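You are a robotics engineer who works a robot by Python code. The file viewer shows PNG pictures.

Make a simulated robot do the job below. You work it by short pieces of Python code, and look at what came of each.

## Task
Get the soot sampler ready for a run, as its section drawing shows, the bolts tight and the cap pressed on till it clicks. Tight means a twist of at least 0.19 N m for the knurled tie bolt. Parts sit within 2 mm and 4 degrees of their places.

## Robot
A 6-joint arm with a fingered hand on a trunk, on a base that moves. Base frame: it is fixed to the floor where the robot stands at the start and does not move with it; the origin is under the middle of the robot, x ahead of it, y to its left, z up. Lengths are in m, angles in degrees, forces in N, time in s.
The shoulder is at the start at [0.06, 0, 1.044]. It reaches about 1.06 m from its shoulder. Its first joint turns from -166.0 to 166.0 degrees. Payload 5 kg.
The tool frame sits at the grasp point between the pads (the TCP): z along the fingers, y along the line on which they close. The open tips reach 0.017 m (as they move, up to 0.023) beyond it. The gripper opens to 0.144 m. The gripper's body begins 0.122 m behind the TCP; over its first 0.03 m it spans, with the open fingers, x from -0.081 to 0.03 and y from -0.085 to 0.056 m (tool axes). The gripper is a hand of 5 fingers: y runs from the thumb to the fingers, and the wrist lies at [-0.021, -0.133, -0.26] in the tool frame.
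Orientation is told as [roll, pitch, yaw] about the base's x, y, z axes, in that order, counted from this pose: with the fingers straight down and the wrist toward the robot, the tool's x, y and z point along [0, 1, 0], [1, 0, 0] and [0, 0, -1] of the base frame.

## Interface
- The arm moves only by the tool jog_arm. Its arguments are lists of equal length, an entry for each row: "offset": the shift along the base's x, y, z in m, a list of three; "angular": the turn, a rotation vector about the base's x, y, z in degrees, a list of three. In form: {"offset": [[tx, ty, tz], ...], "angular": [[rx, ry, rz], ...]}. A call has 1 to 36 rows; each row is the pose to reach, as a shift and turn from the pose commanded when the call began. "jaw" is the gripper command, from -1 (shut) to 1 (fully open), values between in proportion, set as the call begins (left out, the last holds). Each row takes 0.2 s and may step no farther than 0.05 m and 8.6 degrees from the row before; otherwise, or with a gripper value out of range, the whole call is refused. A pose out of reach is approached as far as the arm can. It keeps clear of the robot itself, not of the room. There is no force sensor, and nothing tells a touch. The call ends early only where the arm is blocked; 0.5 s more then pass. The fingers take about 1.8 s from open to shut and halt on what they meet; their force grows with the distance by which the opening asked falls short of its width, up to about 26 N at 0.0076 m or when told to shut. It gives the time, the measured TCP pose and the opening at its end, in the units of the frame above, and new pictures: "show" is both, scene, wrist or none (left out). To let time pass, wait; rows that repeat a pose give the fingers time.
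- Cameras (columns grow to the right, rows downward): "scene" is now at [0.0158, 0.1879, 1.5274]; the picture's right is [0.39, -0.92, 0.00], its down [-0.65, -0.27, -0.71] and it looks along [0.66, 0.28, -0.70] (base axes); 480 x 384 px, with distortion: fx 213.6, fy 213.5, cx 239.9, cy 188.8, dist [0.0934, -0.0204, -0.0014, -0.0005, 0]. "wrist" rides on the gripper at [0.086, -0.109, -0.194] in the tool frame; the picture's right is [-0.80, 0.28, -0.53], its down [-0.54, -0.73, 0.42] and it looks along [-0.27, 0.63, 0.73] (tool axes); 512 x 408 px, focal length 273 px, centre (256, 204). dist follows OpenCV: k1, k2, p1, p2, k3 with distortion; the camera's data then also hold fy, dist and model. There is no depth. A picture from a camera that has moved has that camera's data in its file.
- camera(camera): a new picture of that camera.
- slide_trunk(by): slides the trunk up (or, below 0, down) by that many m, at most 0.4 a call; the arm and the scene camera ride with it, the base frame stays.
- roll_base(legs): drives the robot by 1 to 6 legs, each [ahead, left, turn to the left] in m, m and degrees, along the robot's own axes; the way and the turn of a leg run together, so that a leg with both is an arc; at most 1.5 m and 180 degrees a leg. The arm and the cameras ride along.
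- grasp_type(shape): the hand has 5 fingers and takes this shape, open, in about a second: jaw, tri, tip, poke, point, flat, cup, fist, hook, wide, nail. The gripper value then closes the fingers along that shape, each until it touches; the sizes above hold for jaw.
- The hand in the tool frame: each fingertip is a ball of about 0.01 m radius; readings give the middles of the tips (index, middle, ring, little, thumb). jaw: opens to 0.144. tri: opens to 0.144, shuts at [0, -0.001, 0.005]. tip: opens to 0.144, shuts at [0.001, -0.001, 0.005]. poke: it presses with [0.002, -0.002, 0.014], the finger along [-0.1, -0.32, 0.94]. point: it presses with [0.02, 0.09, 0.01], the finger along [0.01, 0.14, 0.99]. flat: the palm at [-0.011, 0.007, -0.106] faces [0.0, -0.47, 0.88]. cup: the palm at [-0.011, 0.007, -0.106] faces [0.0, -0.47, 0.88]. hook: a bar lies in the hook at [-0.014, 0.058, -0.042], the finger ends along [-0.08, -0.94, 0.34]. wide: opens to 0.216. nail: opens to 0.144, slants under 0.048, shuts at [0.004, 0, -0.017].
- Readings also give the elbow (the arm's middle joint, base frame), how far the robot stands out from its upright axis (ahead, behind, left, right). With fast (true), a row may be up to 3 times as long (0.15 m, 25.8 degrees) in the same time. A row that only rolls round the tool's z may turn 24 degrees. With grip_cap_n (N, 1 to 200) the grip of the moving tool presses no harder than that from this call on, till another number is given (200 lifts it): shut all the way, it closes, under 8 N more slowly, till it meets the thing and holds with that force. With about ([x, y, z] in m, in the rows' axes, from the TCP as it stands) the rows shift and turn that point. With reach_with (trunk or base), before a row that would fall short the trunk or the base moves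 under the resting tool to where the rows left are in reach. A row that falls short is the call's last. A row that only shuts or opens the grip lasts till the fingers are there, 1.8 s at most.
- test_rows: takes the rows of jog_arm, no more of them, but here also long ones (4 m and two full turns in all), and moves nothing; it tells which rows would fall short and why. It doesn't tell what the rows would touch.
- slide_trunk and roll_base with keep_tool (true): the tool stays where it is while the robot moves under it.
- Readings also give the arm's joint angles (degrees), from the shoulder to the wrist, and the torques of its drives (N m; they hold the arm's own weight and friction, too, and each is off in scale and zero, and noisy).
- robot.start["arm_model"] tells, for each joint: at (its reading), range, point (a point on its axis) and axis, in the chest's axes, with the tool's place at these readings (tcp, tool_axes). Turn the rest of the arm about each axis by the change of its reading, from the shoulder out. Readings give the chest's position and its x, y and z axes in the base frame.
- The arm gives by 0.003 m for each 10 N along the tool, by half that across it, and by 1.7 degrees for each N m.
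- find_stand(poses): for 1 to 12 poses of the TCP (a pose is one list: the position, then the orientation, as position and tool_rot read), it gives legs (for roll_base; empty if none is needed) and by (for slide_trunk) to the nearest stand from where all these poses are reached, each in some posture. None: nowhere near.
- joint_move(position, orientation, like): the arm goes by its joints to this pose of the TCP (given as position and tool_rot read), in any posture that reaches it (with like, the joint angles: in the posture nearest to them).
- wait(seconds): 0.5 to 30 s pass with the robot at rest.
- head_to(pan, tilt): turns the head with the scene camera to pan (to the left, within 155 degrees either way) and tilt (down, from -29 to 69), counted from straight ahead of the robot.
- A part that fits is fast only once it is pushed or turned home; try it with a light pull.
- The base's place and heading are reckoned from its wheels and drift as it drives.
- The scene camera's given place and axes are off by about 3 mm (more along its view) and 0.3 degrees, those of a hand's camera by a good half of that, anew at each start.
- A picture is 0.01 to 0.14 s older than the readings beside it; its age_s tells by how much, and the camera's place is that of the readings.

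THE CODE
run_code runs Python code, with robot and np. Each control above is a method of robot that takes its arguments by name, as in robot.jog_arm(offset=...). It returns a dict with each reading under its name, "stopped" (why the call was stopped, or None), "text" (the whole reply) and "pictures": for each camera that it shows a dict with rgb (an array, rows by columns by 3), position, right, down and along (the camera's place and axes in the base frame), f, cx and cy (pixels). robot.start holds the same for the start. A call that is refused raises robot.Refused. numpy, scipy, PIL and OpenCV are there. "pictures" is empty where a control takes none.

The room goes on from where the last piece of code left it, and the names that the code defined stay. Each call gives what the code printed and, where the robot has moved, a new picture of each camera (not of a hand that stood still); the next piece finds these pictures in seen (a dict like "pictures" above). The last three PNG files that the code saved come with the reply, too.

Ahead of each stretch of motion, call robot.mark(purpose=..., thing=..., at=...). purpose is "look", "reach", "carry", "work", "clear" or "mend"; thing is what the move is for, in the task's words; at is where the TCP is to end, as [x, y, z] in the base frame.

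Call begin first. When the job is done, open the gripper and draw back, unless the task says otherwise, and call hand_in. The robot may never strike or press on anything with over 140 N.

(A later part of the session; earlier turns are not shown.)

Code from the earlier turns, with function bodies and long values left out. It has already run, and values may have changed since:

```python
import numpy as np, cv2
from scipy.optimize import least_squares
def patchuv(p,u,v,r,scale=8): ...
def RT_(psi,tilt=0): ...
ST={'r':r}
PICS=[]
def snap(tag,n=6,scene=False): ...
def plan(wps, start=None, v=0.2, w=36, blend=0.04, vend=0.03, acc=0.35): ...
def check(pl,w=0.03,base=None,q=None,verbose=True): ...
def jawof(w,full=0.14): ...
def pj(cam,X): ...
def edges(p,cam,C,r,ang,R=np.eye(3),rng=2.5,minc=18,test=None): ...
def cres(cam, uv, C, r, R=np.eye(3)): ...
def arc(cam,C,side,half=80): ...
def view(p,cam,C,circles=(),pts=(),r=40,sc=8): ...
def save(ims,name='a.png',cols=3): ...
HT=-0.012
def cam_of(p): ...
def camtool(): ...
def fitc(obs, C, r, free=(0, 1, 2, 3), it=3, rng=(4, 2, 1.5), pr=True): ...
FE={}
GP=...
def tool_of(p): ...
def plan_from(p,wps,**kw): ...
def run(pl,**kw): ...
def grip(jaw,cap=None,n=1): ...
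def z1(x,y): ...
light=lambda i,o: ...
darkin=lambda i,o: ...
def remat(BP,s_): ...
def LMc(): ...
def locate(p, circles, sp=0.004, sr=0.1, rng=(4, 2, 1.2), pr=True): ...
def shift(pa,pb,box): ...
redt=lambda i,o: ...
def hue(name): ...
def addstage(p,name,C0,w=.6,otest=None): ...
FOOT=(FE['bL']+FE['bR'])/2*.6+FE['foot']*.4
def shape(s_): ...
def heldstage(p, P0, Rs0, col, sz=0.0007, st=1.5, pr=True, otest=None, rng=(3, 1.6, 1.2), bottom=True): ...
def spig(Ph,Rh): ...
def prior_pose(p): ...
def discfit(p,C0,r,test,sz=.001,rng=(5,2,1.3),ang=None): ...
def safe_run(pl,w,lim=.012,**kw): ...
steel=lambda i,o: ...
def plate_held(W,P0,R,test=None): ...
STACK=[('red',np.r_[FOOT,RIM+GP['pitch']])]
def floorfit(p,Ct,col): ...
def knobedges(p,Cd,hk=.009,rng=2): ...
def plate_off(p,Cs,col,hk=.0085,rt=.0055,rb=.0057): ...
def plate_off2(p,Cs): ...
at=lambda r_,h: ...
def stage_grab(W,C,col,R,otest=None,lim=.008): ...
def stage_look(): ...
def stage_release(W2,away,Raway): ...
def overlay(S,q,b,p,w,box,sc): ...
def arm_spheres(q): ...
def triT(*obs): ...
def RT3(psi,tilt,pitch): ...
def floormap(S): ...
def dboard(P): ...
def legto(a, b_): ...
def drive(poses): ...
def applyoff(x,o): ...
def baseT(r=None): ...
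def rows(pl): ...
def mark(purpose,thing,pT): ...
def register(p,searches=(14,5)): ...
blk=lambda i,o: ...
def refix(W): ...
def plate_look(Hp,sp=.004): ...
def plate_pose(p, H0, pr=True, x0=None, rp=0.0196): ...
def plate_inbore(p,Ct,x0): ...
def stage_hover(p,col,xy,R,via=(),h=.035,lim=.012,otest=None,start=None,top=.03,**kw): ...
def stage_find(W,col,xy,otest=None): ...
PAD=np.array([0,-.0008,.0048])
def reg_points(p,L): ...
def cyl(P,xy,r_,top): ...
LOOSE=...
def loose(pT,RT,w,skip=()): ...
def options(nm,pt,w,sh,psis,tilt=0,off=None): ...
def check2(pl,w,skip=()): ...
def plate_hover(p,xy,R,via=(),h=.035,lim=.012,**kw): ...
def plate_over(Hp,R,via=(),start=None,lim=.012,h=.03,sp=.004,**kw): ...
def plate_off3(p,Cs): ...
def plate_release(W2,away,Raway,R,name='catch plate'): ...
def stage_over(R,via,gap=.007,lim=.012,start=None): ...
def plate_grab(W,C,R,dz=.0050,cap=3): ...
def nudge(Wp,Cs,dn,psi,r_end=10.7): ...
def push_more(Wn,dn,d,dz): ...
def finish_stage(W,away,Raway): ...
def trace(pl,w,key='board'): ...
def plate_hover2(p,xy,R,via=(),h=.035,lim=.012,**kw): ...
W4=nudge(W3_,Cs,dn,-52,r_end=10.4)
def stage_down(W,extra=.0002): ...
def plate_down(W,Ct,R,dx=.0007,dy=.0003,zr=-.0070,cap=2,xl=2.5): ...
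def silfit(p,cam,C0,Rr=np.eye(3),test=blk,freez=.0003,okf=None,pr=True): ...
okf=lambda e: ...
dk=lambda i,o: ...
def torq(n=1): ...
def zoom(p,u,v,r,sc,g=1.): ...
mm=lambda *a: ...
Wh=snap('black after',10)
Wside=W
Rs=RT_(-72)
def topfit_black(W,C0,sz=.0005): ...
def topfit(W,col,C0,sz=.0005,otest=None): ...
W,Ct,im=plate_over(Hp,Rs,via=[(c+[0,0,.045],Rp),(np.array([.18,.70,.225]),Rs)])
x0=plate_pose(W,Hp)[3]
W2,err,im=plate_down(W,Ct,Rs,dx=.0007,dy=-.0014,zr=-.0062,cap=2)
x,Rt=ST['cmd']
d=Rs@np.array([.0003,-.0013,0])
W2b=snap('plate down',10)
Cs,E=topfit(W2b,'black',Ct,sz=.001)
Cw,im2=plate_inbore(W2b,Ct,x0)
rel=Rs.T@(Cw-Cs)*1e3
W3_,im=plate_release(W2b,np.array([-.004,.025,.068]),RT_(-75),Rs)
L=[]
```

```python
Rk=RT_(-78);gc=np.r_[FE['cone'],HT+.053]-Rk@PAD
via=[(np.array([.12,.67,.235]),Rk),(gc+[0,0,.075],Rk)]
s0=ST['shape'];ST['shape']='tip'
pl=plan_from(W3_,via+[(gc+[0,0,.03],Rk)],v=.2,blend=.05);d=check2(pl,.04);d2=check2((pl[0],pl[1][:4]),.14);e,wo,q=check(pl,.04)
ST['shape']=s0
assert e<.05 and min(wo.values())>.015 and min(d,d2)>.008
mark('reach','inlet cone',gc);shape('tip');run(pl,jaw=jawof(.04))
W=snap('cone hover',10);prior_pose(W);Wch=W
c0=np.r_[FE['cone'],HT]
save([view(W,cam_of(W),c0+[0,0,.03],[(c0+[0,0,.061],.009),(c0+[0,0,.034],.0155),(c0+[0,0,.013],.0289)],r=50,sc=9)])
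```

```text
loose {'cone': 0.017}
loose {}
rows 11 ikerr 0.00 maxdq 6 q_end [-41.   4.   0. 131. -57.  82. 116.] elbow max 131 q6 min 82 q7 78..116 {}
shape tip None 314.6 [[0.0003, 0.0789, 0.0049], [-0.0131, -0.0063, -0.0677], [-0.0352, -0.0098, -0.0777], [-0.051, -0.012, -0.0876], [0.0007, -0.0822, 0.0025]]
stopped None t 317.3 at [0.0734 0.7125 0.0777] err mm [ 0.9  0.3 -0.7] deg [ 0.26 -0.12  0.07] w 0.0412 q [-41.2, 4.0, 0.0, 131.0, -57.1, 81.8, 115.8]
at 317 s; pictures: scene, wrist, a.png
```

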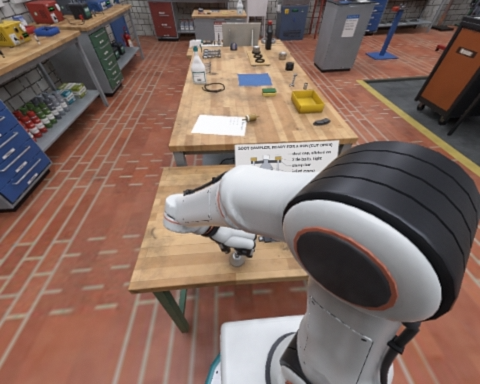

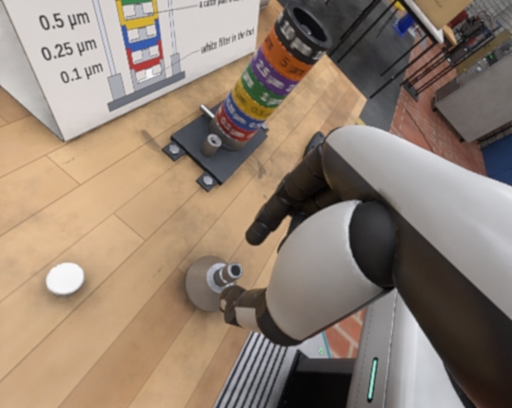

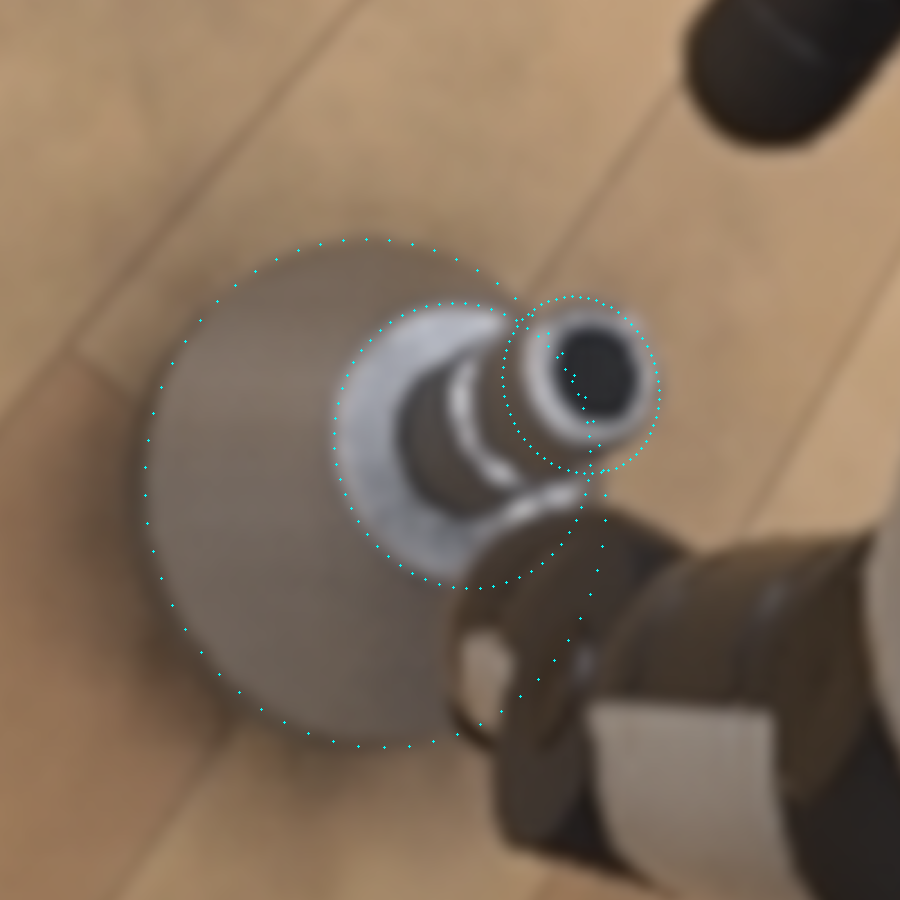

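```python
fx=W['fix'].copy()
El=locate(W,LMc(),sp=.002);print(fx*1e3)
old=[p for d,p,u,v in L[:6] if 'fix' in p];print([(p['tag'],p['stand']) for p in old])
old=[old[0],old[-1]]
c0=np.r_[FE['cone'],HT]
Ch,rh,E1=fitc([(W,'all',darkin)]+[(p,'all',darkin) for p in old],c0+[0,0,.063],.0053,rng=(3,2,1.3))
Csh,rsh,E2=fitc([(W,'near',light)]+[(p,'near',light) for p in old],c0+[0,0,.034],.0155,rng=(3,2,1.3))
Cn,rn,E3=fitc([(W,'near',darkin)]+[(p,'near',darkin) for p in old],c0+[0,0,.034],.009,rng=(3,2,1.3))
save([view(p,cam_of(p),c0+[0,0,.035],[],[E1[i][1],E2[i][1],E3[i][1]],r=45,sc=7) for i,p in enumerate([W]+old)])
Ck,e=discfit(W,np.r_[FE['cap'],HT+.0175],.0125,light,sz=.0001)
```

```text
fix [-0.24 -1.    0.22 -1.11 -0.03 -0.53] [(72, 0.1), (72, 0.2), (72, 0.15), (47, 0.3)]
[-0.4768 -0.17    0.3596  0.      0.      0.    ]
[('foot down2', 1), ('foot down', 1), ('foot low', 1), ('red seated', 1), ('red released', 1)]
C [0.073  0.7124 0.0557] h 65.15 r 4.82 n [72, 72, 28] mad 0.16
C [0.073  0.7123 0.0248] h 34.22 r 14.92 n [37, 41, 15] mad 0.11
C [0.0729 0.7123 0.026 ] h 35.43 r 8.67 n [41, 41, 16] mad 0.08
disc [173.37 790.61   8.04] dz -0.01 72 med -0.26 mad 0.26
at 317 s; pictures: a.png
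```

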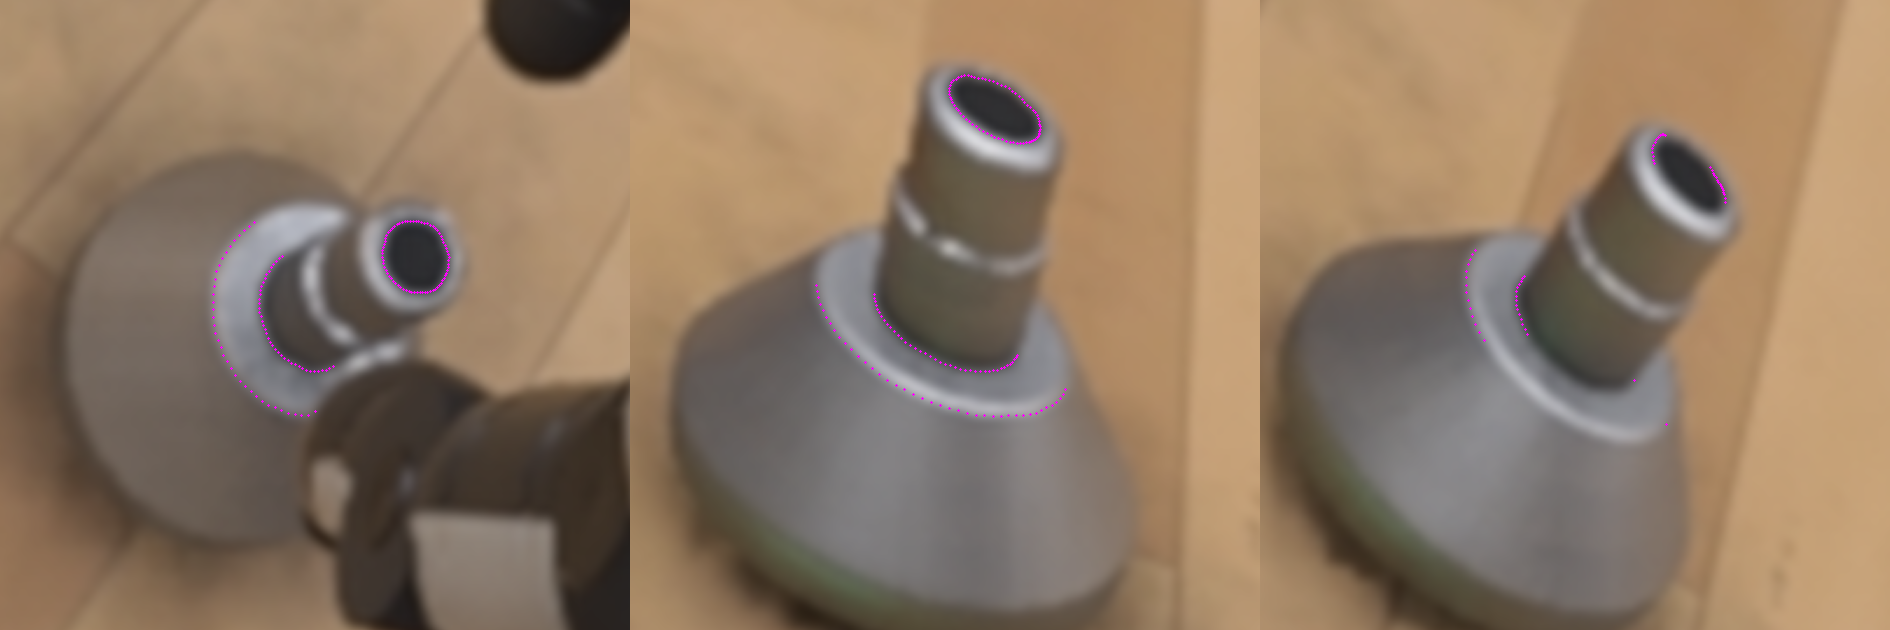

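```python
FE['cone']=np.array([.0730,.7123]);FE['cap']=Ck[:2].copy()
CN=dict(top=.0651,rh=.00482,hs=.0342,rs=.01492,hn=.0354,rn=.00867)
any_=lambda i,o:np.abs(i-o).sum()>50
res=[]
for k,(col,Ct) in enumerate(STACK[:-1]):
    print(col,end=' ')
    obs=[(W,arc(cam_of(W),Ct,'near',72),any_),(Wside,arc(cam_of(Wside),Ct,'near',72),any_) if k>=3 else None,(W3_,arc(cam_of(W3_),Ct,'near',70),any_),(Wh,arc(cam_of(Wh),Ct,'near',70),any_)]
    obs=[o for o in obs if o and o[0] is not Wside]
    C,r_,E=fitc(obs,Ct,GP['ro'],free=(0,1,2),rng=(2,1.5,1.2),pr=False);print(((C[:2]-FOOT)*1e3).round(2),'h %.2f'%((C[2]-HT)*1e3),'nominal %.2f'%(36.2+21.5*(k+1)));res.append((C,E))
save([view(W,cam_of(W),STACK[3][1],[],[E[0][1] for C,E in res],r=75,sc=6),patchuv(Wside,450,115,75,6)])
```

```text
red [ 0.01 -2.54] h 57.43 nominal 57.70
blue [-0.24 -0.38] h 79.41 nominal 79.20
yellow [-0.09 -0.92] h 102.17 nominal 100.70
green [0.71 2.03] h 124.43 nominal 122.20
purple [ 0.04 -0.24] h 145.24 nominal 143.70
orange [-0.74 -0.53] h 167.50 nominal 165.20
at 317 s; pictures: a.png
```

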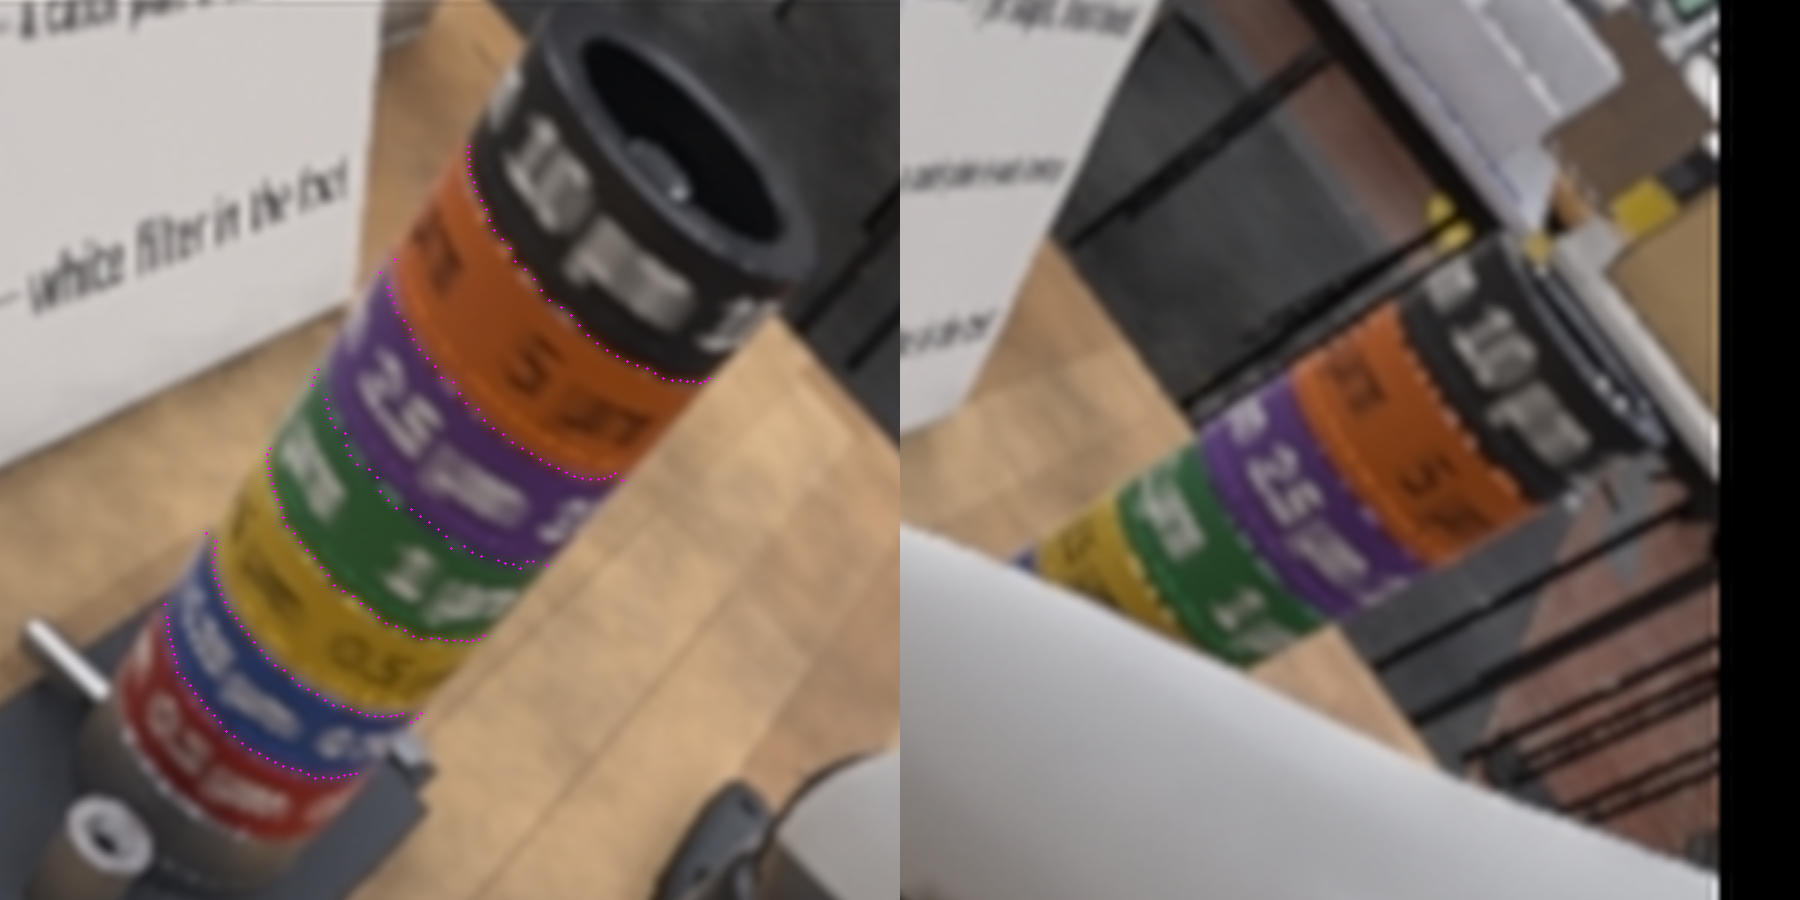

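```python
t_in=lambda i,o:o.mean()>i.mean()+10 and o.mean()<95 and i.mean()<45
Ct=STACK[-1][1]
for pics in ([W,Wh],[W,W3_],[W,Wh,W3_]):
    C,r_,E=fitc([(p,'all' if p is W else arc(cam_of(p),Ct,'far',100),t_in) for p in pics],Ct+[0,.001,.001],GP['ri'],rng=(2.5,1.5,1.2));print(((C[:2]-FOOT)*1e3).round(2))
save([view(p,cam_of(p),C,[(C,GP['ro'])],[e[1]],r=40,sc=8) for p,e in zip(pics,E)])
```

```text
C [0.1794 0.5265 0.178 ] h 187.50 r 21.29 n [58, 47] mad 0.27
[-0.4  -1.76]
C [0.1795 0.5265 0.1781] h 187.57 r 21.04 n [58, 35] mad 0.31
[-0.32 -1.76]
C [0.1793 0.5267 0.1783] h 187.73 r 21.28 n [59, 48, 35] mad 0.21
[-0.5  -1.52]
at 317 s; pictures: a.png
```

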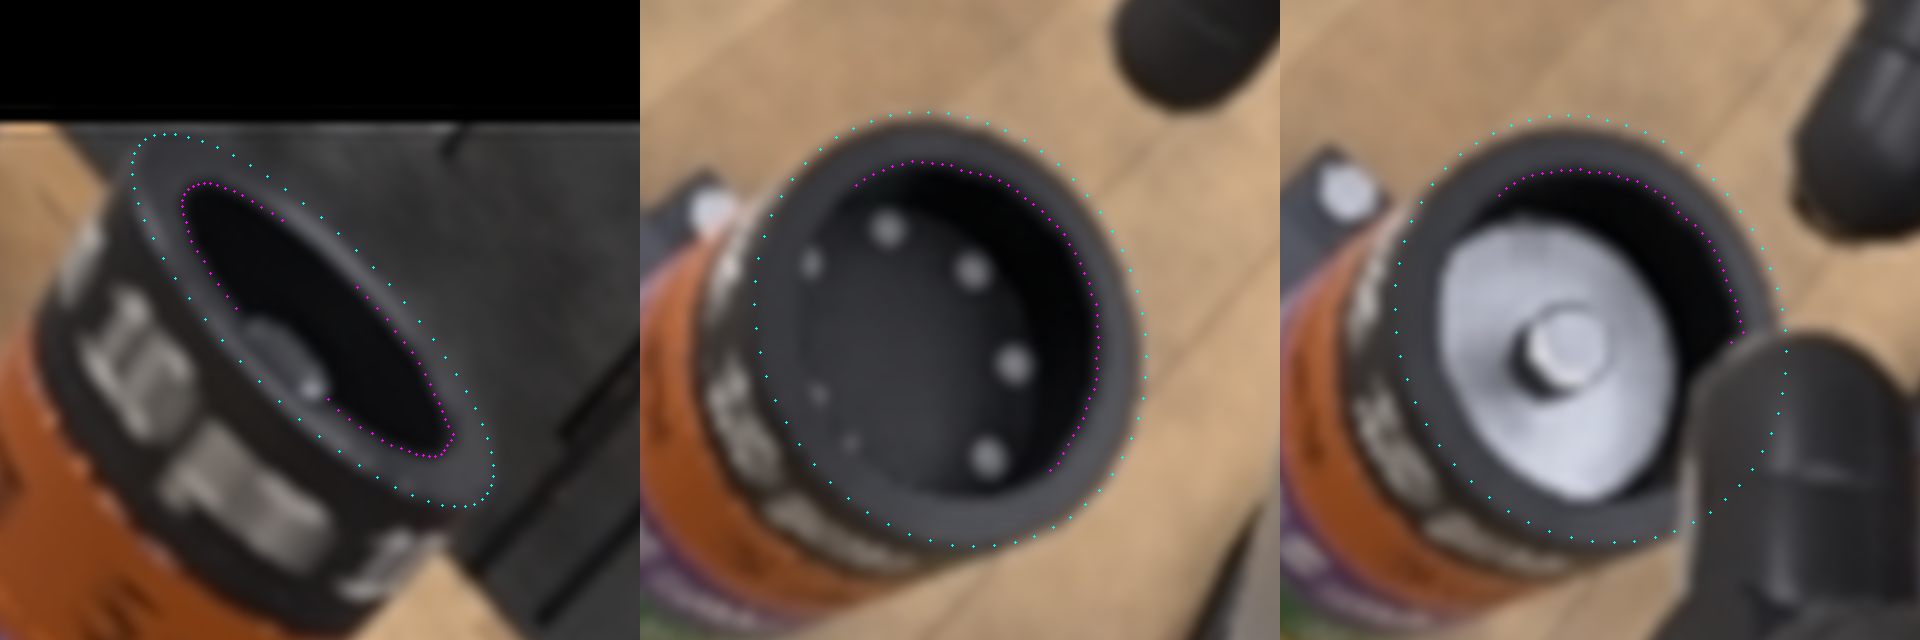

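```python
STACK[-1]=('black',np.r_[FOOT+np.array([-.0008,-.00065]),.1784])
def heldcone(p,P0,Rs0,sz=.0005,st=2.,pr=True,cam=None,rng=(3,1.6,1.2),ok=None):
    # P0: centre of the cone's top, Rs0: its axes (z up), both in the camera's frame of reference
    ct=cam or camtool();x=np.zeros(5);ok=ok or (lambda e:e)
    def pose(x): Rr=Rs0@cv2.Rodrigues(np.r_[x[3:]*np.pi/180,0])[0];return P0+Rs0@x[:3]*1e-3+(Rr[:,2]-Rs0[:,2])*.008,Rr
    for k in range(3):
        C,Rr=pose(x);d=Rr.T@(ct[0]-C);a0=np.arctan2(d[1],d[0]);A=lambda a,b:a0+np.radians(np.arange(a,b,4.));dn=lambda h:C-Rr[:,2]*(CN['top']-h)
        E=[(edges(p,ct,C,CN['rh'],A(0,360),Rr,rng=rng[k],test=darkin),CN['top'],CN['rh'],.7),
           (ok(edges(p,ct,dn(CN['hs']),CN['rs'],A(-100,101),Rr,rng=rng[k],minc=12,test=lambda i,o:i.mean()>o.mean()+12)),CN['hs'],CN['rs'],1),
           (ok(edges(p,ct,dn(CN['hn']),CN['rn'],A(-80,81),Rr,rng=min(2,rng[k]),minc=12,test=lambda i,o:i.mean()<o.mean()-12)),CN['hn'],CN['rn'],.8)]
        sg=[.8,.35,.3][k];rob=lambda e:np.sign(e)*np.sqrt(2*np.log1p(e*e/2))
        def f(x,raw=False):
            C,Rr=pose(x);L=[cres(ct,e,C-Rr[:,2]*(CN['top']-h),r_,Rr) if len(e) else np.zeros(0) for e,h,r_,w in E]
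            return L if raw else np.concatenate([rob(l/sg)*e[3]*.45 for l,e in zip(L,E)]+[[x[2]/(sz*1e3)],x[3:]/st])
        x=least_squares(f,x).x
    C,Rr=pose(x)
    if pr: print('cone top',(C*1e3).round(2),'d',x.round(2),[(len(l),round(float(np.median(l)),2),round(float(l.std()),2)) for l in f(x,True) if len(l)])
    return C,Rr,[e[0] for e in E]
Ctop=np.r_[FE['cone'],HT+CN['top']];heldcone(W,Ctop,np.eye(3),cam=cam_of(W),st=.3)
g=Ctop-[0,0,.0085]-Rk@PAD
pl=plan_from(W,[(g+[0,0,.01],Rk),(g,Rk)],v=.06);safe_run(pl,.04,.008,jaw=jawof(.028))
Rs0=Rk.T;P0=Rk.T@(Ctop-g);Wa=snap('cone at',10);Pa,Ra,E=heldcone(Wa,P0,Rs0,st=.3,sz=.001);print(P0*1e3)
save([view(Wa,camtool(),np.zeros(3),[],E,r=60,sc=7)])
```

```text
cone top [ 73.08 712.22  55.51] d [ 0.07 -0.09 -0.14 -0.06  0.09] [(90, -0.04, 0.09), (42, -0.07, 0.2), (41, -0.06, 0.09)]
rows 3 ikerr 0.00 maxdq 2 q_end [-41.   7.   0. 132. -57.  78. 120.] elbow max 132 q6 min 78 q7 117..120 {}
stopped None t 318.3 at [0.0731 0.7142 0.0522] err mm [-0.1  2.7  0.3] deg [0.19 0.02 0.05] w 0.0312 q [-41.2, 7.5, 0.0, 131.7, -56.6, 77.8, 119.8]
cone top [-0.04 -0.37 -3.54] d [ 0.04 -0.44 -0.16 -0.09  0.08] [(85, 0.09, 0.1), (30, 0.04, 0.46), (29, -0.12, 0.08)]
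[ 0.  -0.8 -3.7]
at 318 s; pictures: scene, wrist, a.png
```

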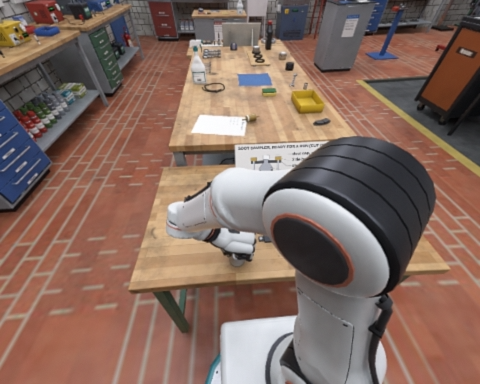

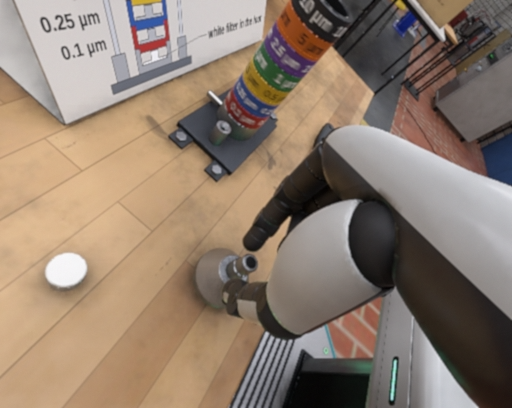

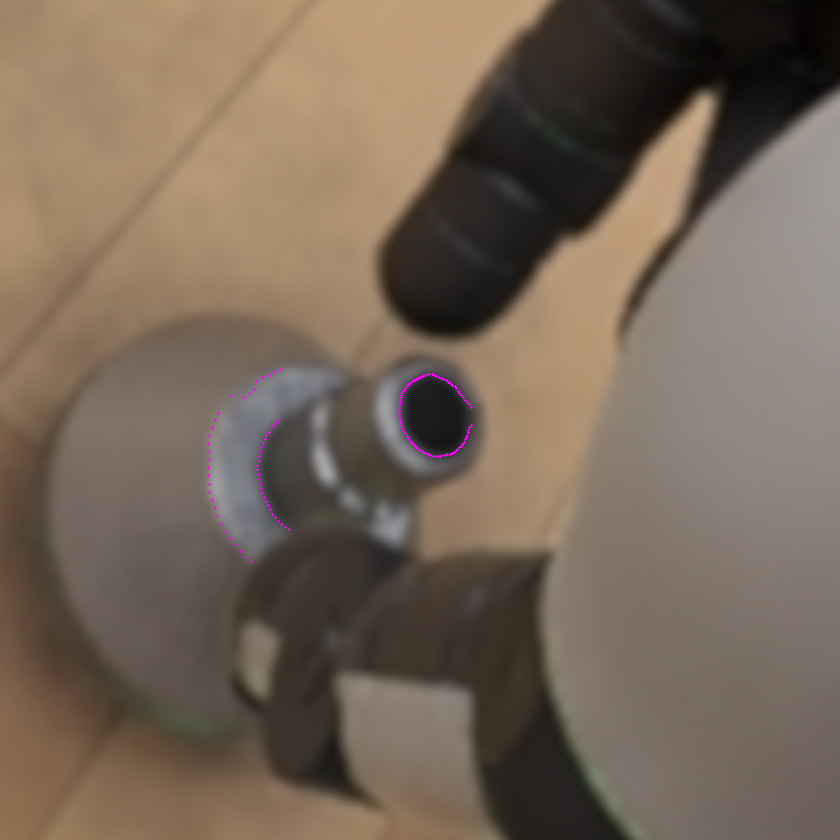

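```python
grip(-1,12)
Wb=snap('cone gripped',10)
okc=lambda e:e[~((e[:,0]>217)&(e[:,1]>270))] if len(e) else e
Pb,Rb,E=heldcone(Wb,Pa,Rs0,st=2,sz=.0003,ok=okc)
save([view(Wb,camtool(),np.zeros(3),[],E,r=60,sc=7)])
```

```text
grip None 319.8 0.0096 [0.0011, 0.0138, 0.0064] [-0.0118, -0.005, -0.0754] [0.0005, -0.016, 0.0038]
cone top [-0.14 -1.77 -3.57] d [-0.39  1.5   0.03  1.03  0.02] [(78, 0.08, 0.3), (17, 0.05, 0.24), (11, -0.05, 0.1)]
at 320 s; pictures: scene, wrist, a.png
```

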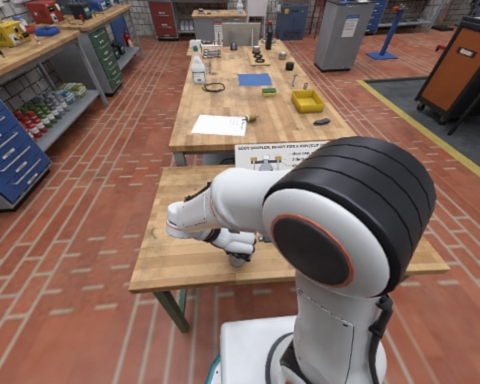

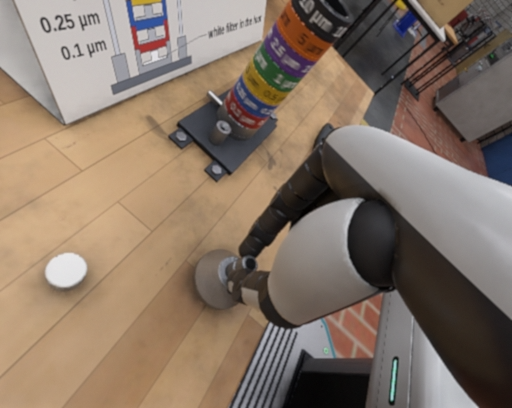

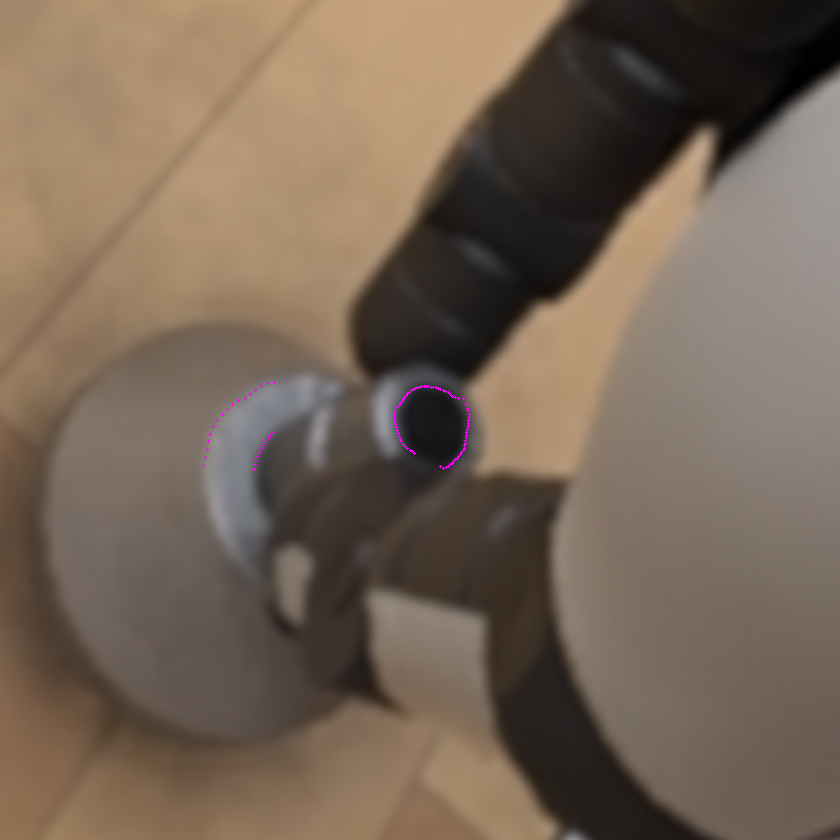

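```python
c=ST['cmd'][0].copy();Rs=RT_(-74);Ct=STACK[-1][1]
SPc=Pb-Rs0[:,2]*CN['top'];hov=Ct+[0,0,.008]-Rs@SPc;mark('carry','inlet cone',hov-[0,0,.0128])
LOOSE.pop('cone',None)
pl=plan([(c+[0,0,.07],Rk),(np.array([.125,.645,.272]),Rs),(hov+[0,0,.028],Rs),(hov,Rs)],start=ST['cmd'],v=.18,blend=.035,acc=.25)
d=min(LOOSE['stack'](np.array([p+Rr@SPc]))[0]-.029*((p+Rr@SPc)[2]<Ct[2]+.005) for p,Rr in pl[1]);print('held vs stack',d);assert d>.004
safe_run(pl,.012,.012)
W=snap('cone over',10);locate(W,LMc(),sp=.002);Pc,Rc,E=heldcone(W,Pa,Rs0,st=2,sz=.0003,ok=okc);x,Rt=tool_of(W)
print('spigot - bore',(x+Rt@(Pc-Rc[:,2]*CN['top'])-Ct)*1e3,'axis',Rt@Rc[:,2],ST['r']['joint torques'])
save([view(Wb,camtool(),np.array([0,0,.03]),[(Pb-Rb[:,2]*.052,.0289,Rb)],[],r=50,sc=8),view(W,camtool(),np.array([0,0,.03]),[(Pc-Rc[:,2]*.052,.0289,Rc)],E,r=50,sc=8)])
```

```text
held vs stack 0.008000000000000063
rows 15 ikerr 0.00 maxdq 6 q_end [ -9.  -8.   0. 118. -64.  84.  73.] elbow max 132 q6 min 79 q7 70..118 {}
stopped None t 323.3 at [0.1797 0.5272 0.2486] err mm [0.1 1.3 0.7] deg [-0.    0.11 -0.01] w 0.0098 q [-9.2, -8.3, 0.0, 117.7, -63.7, 84.6, 72.9]
fix [-0.5   0.07 -1.35 -1.76 -0.64 -0.18] [(72, 0.16), (72, 0.14), (72, 0.1), (72, 0.12)]
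cone top [ 0.08 -1.65 -3.57] d [-0.22  1.49  0.03  1.49  0.48] [(71, 0.17, 0.3), (6, 0.31, 0.57), (11, -0.03, 0.07)]
spigot - bore [-0.7819  2.5404  7.5294] axis [ 0.0114 -0.0235  0.9997] [-0.48, -15.52, -0.75, -16.94, -2.52, -0.87, 0.11]
at 323 s; pictures: scene, wrist, a.png
```

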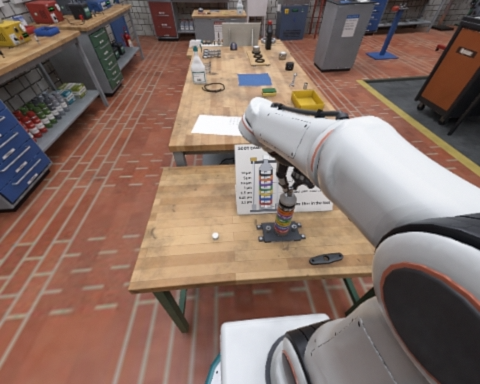

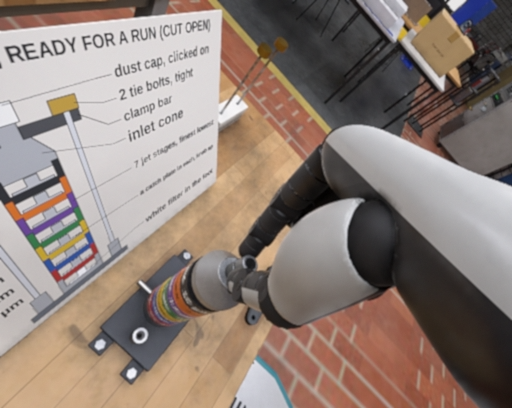

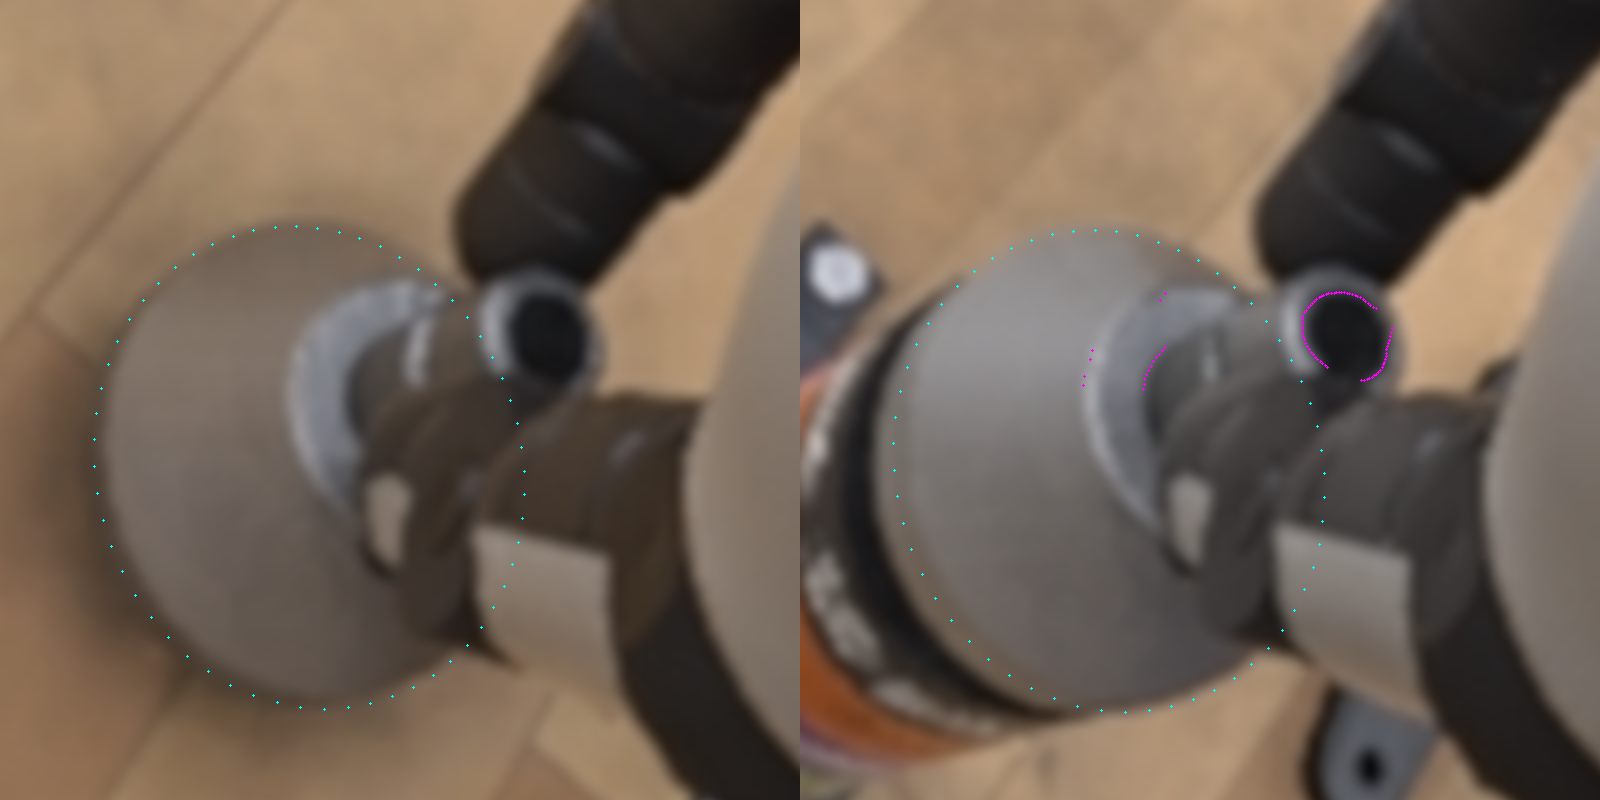

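```python
def conebase(p,Pb0,Rr,cam=None,pr=True):
    # Pb0: centre of the spigot's end; silhouettes of the short cylinder above it
    ct=cam or camtool();x=np.zeros(3);t=lambda i,o:np.abs(i-o).sum()>28 and abs(i[0]-i[2])<40
    for k in range(3):
        C=Pb0+Rr@[x[0]*1e-3,x[1]*1e-3,0];d=Rr.T@(ct[0]-C);a0=np.arctan2(d[1],d[0]);A=lambda a,b:a0+np.radians(np.arange(a,b,3.));rg=(3,1.6,1.2)[k]
        ok=lambda e:e[e[:,0]<229]
        en=ok(edges(p,ct,C+Rr[:,2]*.0052,GP['ro'],A(-82,83),Rr,rng=rg,minc=12,test=t));ef=ok(edges(p,ct,C+Rr[:,2]*.0135,GP['ro'],A(88,273),Rr,rng=rg,minc=12,test=t))
        def f(x,raw=False):
            C=Pb0+Rr@[x[0]*1e-3,x[1]*1e-3,0];L=[cres(ct,en,C+Rr[:,2]*.0052,GP['ro'],Rr)-x[2],cres(ct,ef,C+Rr[:,2]*.0135,GP['ro'],Rr)-x[2]]
            return L if raw else np.r_[np.concatenate(L),x[2]*1.5]
        x=least_squares(f,x,loss='cauchy',f_scale=.3).x
    C=Pb0+Rr@[x[0]*1e-3,x[1]*1e-3,0]
    if pr: print(p['tag'],'base',(C*1e3).round(2),x.round(2),[(len(l),round(float(np.median(l)),2),round(float(l.std()),2)) for l in f(x,True) if len(l)])
    return C,[en,ef]
B0=Pa-Rs0[:,2]*CN['top'];print(B0*1e3)
ims=[]
for p in (Wa,Wb,W):
    Cb,E=conebase(p,B0+([0,0,0] if p is Wa else [0,-.0014,0]),Rs0);ims.append(view(p,camtool(),np.array([0,0,.03]),[],E,r=45,sc=7))
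print('spigot - bore',(x+Rt@Cb-Ct)*1e3)
Cs,E=topfit(W,'black',Ct,sz=.0002)
save(ims)
```

```text
[-0.0407 -0.3672 61.5625]
cone at base [-0.54 -0.04 61.56] [-0.42 -0.42  0.09] [(17, 0.04, 0.53), (14, 0.0, 0.08)]
cone gripped base [-0.62 -1.34 61.56] [-0.48 -0.54  0.04] [(36, 0.06, 0.3), (15, -0.04, 0.07)]
cone over base [-0.32 -2.37 61.56] [-0.39  0.54 -0.24] [(55, -0.02, 0.31), (15, -0.03, 0.16)]
spigot - bore [-0.6956  1.4751  7.4782]
top black rel mm [ 0.55 -0.15 -0.  ] [0, 36]
at 323 s; pictures: a.png
```

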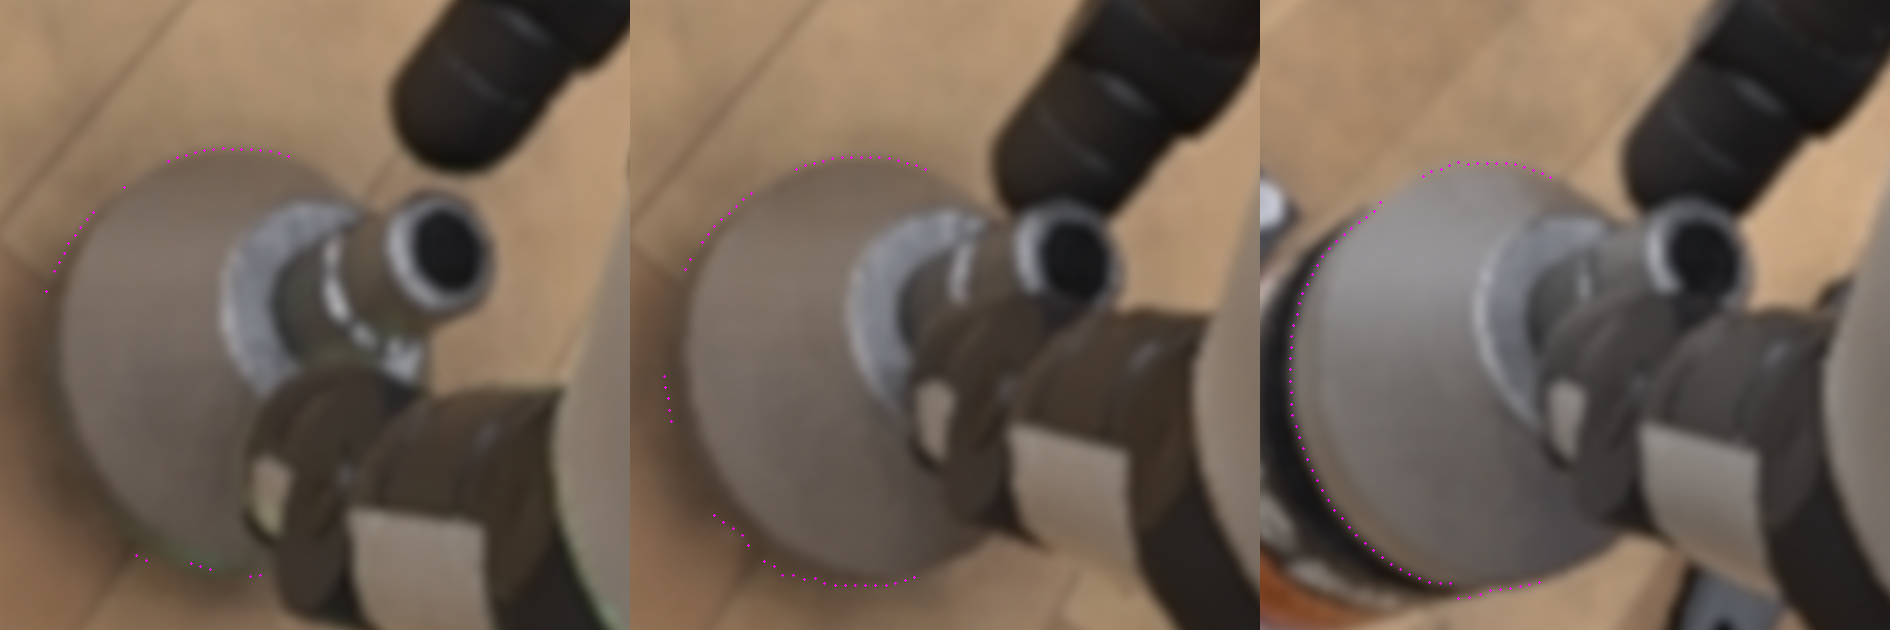

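```python
Ct=np.r_[FOOT+np.array([-.00055,-.0007]),.1784];STACK[-1]=('black',Ct)
SPc=np.array([0,-.00255,.06156]);d=Ct-(x+Rt@SPc);print(d*1e3)
pl=plan_from(W,[(x+[d[0],d[1],d[2]*.5],None),(x+d-[0,0,.00484+.0007],None)],v=.018,vend=.015,blend=.001);run(pl)
W2=snap('cone seated',10);locate(W2,LMc(),sp=.002);x2,Rt2=tool_of(W2)
Pd,Rd,E=heldcone(W2,Pa,Rs0,st=2,sz=.0005,ok=okc);Cb2,E2=conebase(W2,B0+[0,-.0014,0],Rs0)
print('spigot - bore',(x2+Rt2@SPc-Ct)*1e3,ST['r']['joint torques'],'top shift',shift(W,W2,(238,252,260,270)))
save([view(W2,camtool(),np.array([0,0,.03]),[],E+E2,r=50,sc=8),zoom(W2,205,285,35,11,.6)[:800,:800] if 0 else cv2.resize(zoom(W2,205,285,40,10,.6),(800,800))])
```

```text
[ 0.6909 -1.7819 -7.48  ]
stopped None t 324.3 at [0.1801 0.5267 0.2363] err mm [0.1 1.6 1.9] deg [ 0.12 -0.05  0.04] w 0.0098 q [-9.0, -7.7, 0.0, 118.8, -63.4, 82.7, 74.7]
fix [-0.02 -0.41 -0.7  -1.65 -0.6  -0.51] [(72, 0.16), (72, 0.15), (72, 0.08), (72, 0.1)]
cone top [-0.16 -1.67 -3.61] d [-0.41  1.37  0.08  0.88  0.11] [(71, 0.09, 0.29), (5, 0.36, 0.36), (11, -0.02, 0.13)]
cone seated base [-0.87 -1.52 61.56] [-0.76 -0.41 -0.1 ] [(55, -0.01, 0.4), (15, 0.02, 0.2)]
spigot - bore [ 0.2032  0.8809 -4.2031] [-0.04, -13.27, -0.8, -14.7, -2.25, -0.41, 0.09] top shift (array([ 0.15, -0.06]), 0.992)
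at 324 s; pictures: scene, wrist, a.png
```

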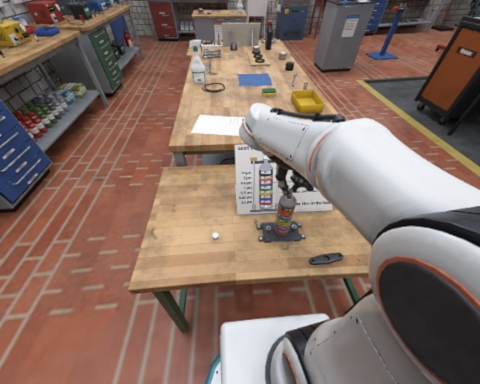

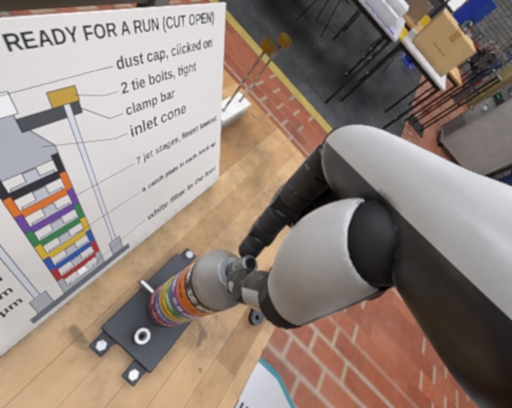

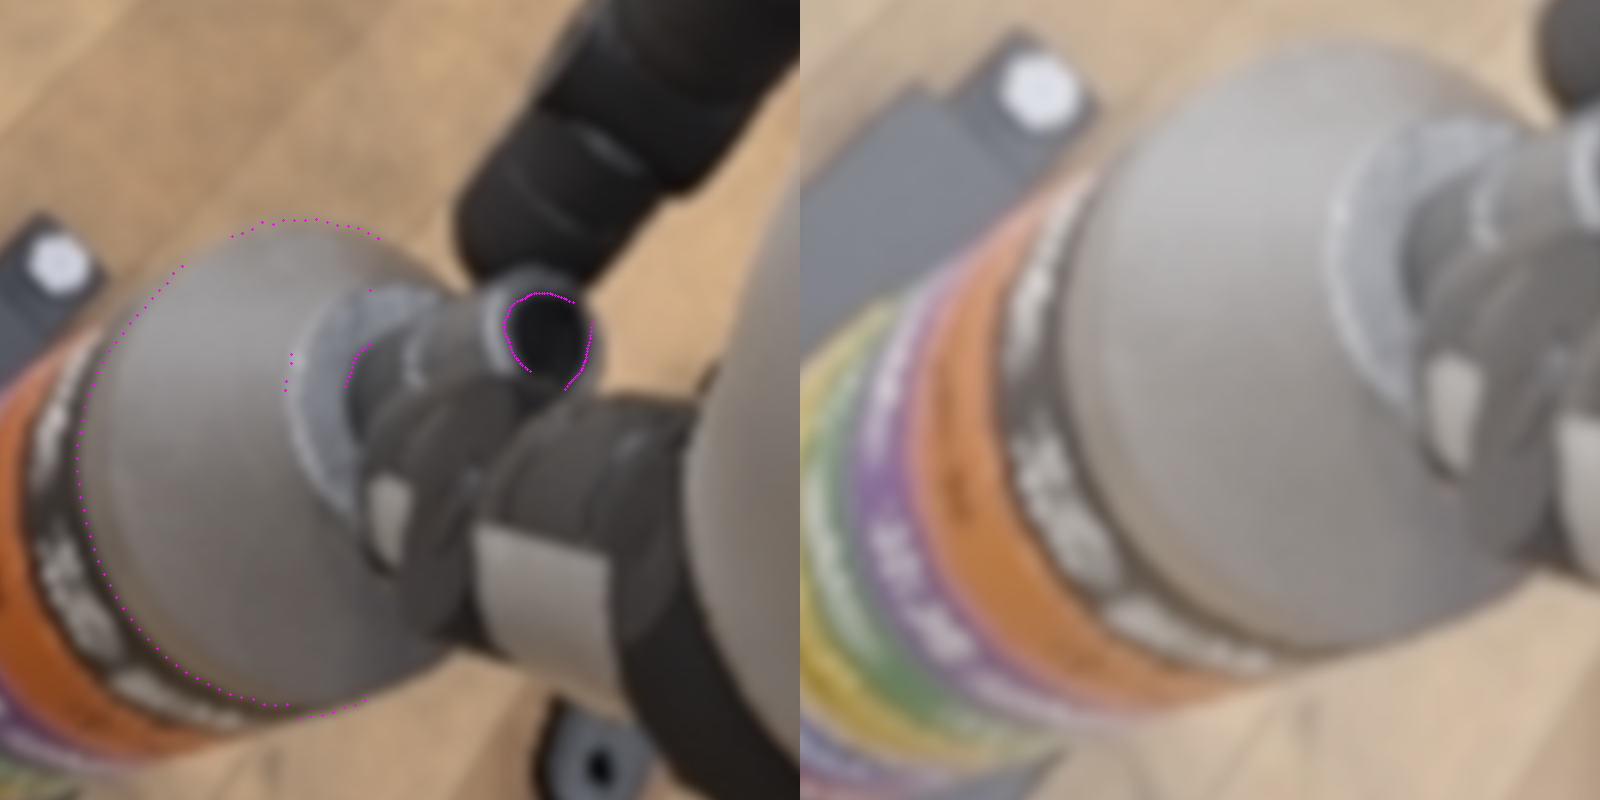

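```python
def rect(p,c,h,R=.08,res=.00025,cam=None):
    cam=cam or cam_of(p);a=np.arange(-R,R,res);U,V=np.meshgrid(-a,-a);P=np.c_[V.ravel()+c[0],U.ravel()+c[1],np.full(U.size,h)]
    uv=pj(cam,P).reshape(*U.shape,2).astype(np.float32);return cv2.remap(p['rgb'],uv[...,0],uv[...,1],cv2.INTER_CUBIC)
X=np.array([.055,.39,HT+.011]);L=[]
for i,p in enumerate(PICS):
    try: c=cam_of(p)
    except Exception: continue
    Y=(X-c[0])@c[1]
    if Y[2]<.05: continue
    uv=pj(c,np.array([X+[0,s,0] for s in(-.065,0,.065)]))
    if all(5<u<507 and 5<v<403 and (u<215 or v>365 or v<115 or (u<290 and v<170)) for u,v in uv): L.append((round(float(np.linalg.norm(Y)),2),i,p['tag'],p['stand'],'fix' in p,c[0].round(2).tolist()))
L.sort();print(*L[:25],sep='\n')
save([rect(PICS[l[1]],X,X[2]) for l in L[:6]])
```

```text
(0.34, 28, 'plate lifted', 1, False, [0.02, 0.13, 0.22])
(0.35, 61, 'plate at', 3, False, [0.2, 0.65, 0.18])
(0.37, 60, 'plate hover', 3, True, [0.2, 0.65, 0.22])
(0.48, 0, 'start', 0, False, [0.03, 0.42, 0.48])
at 324 s; pictures: a.png
```

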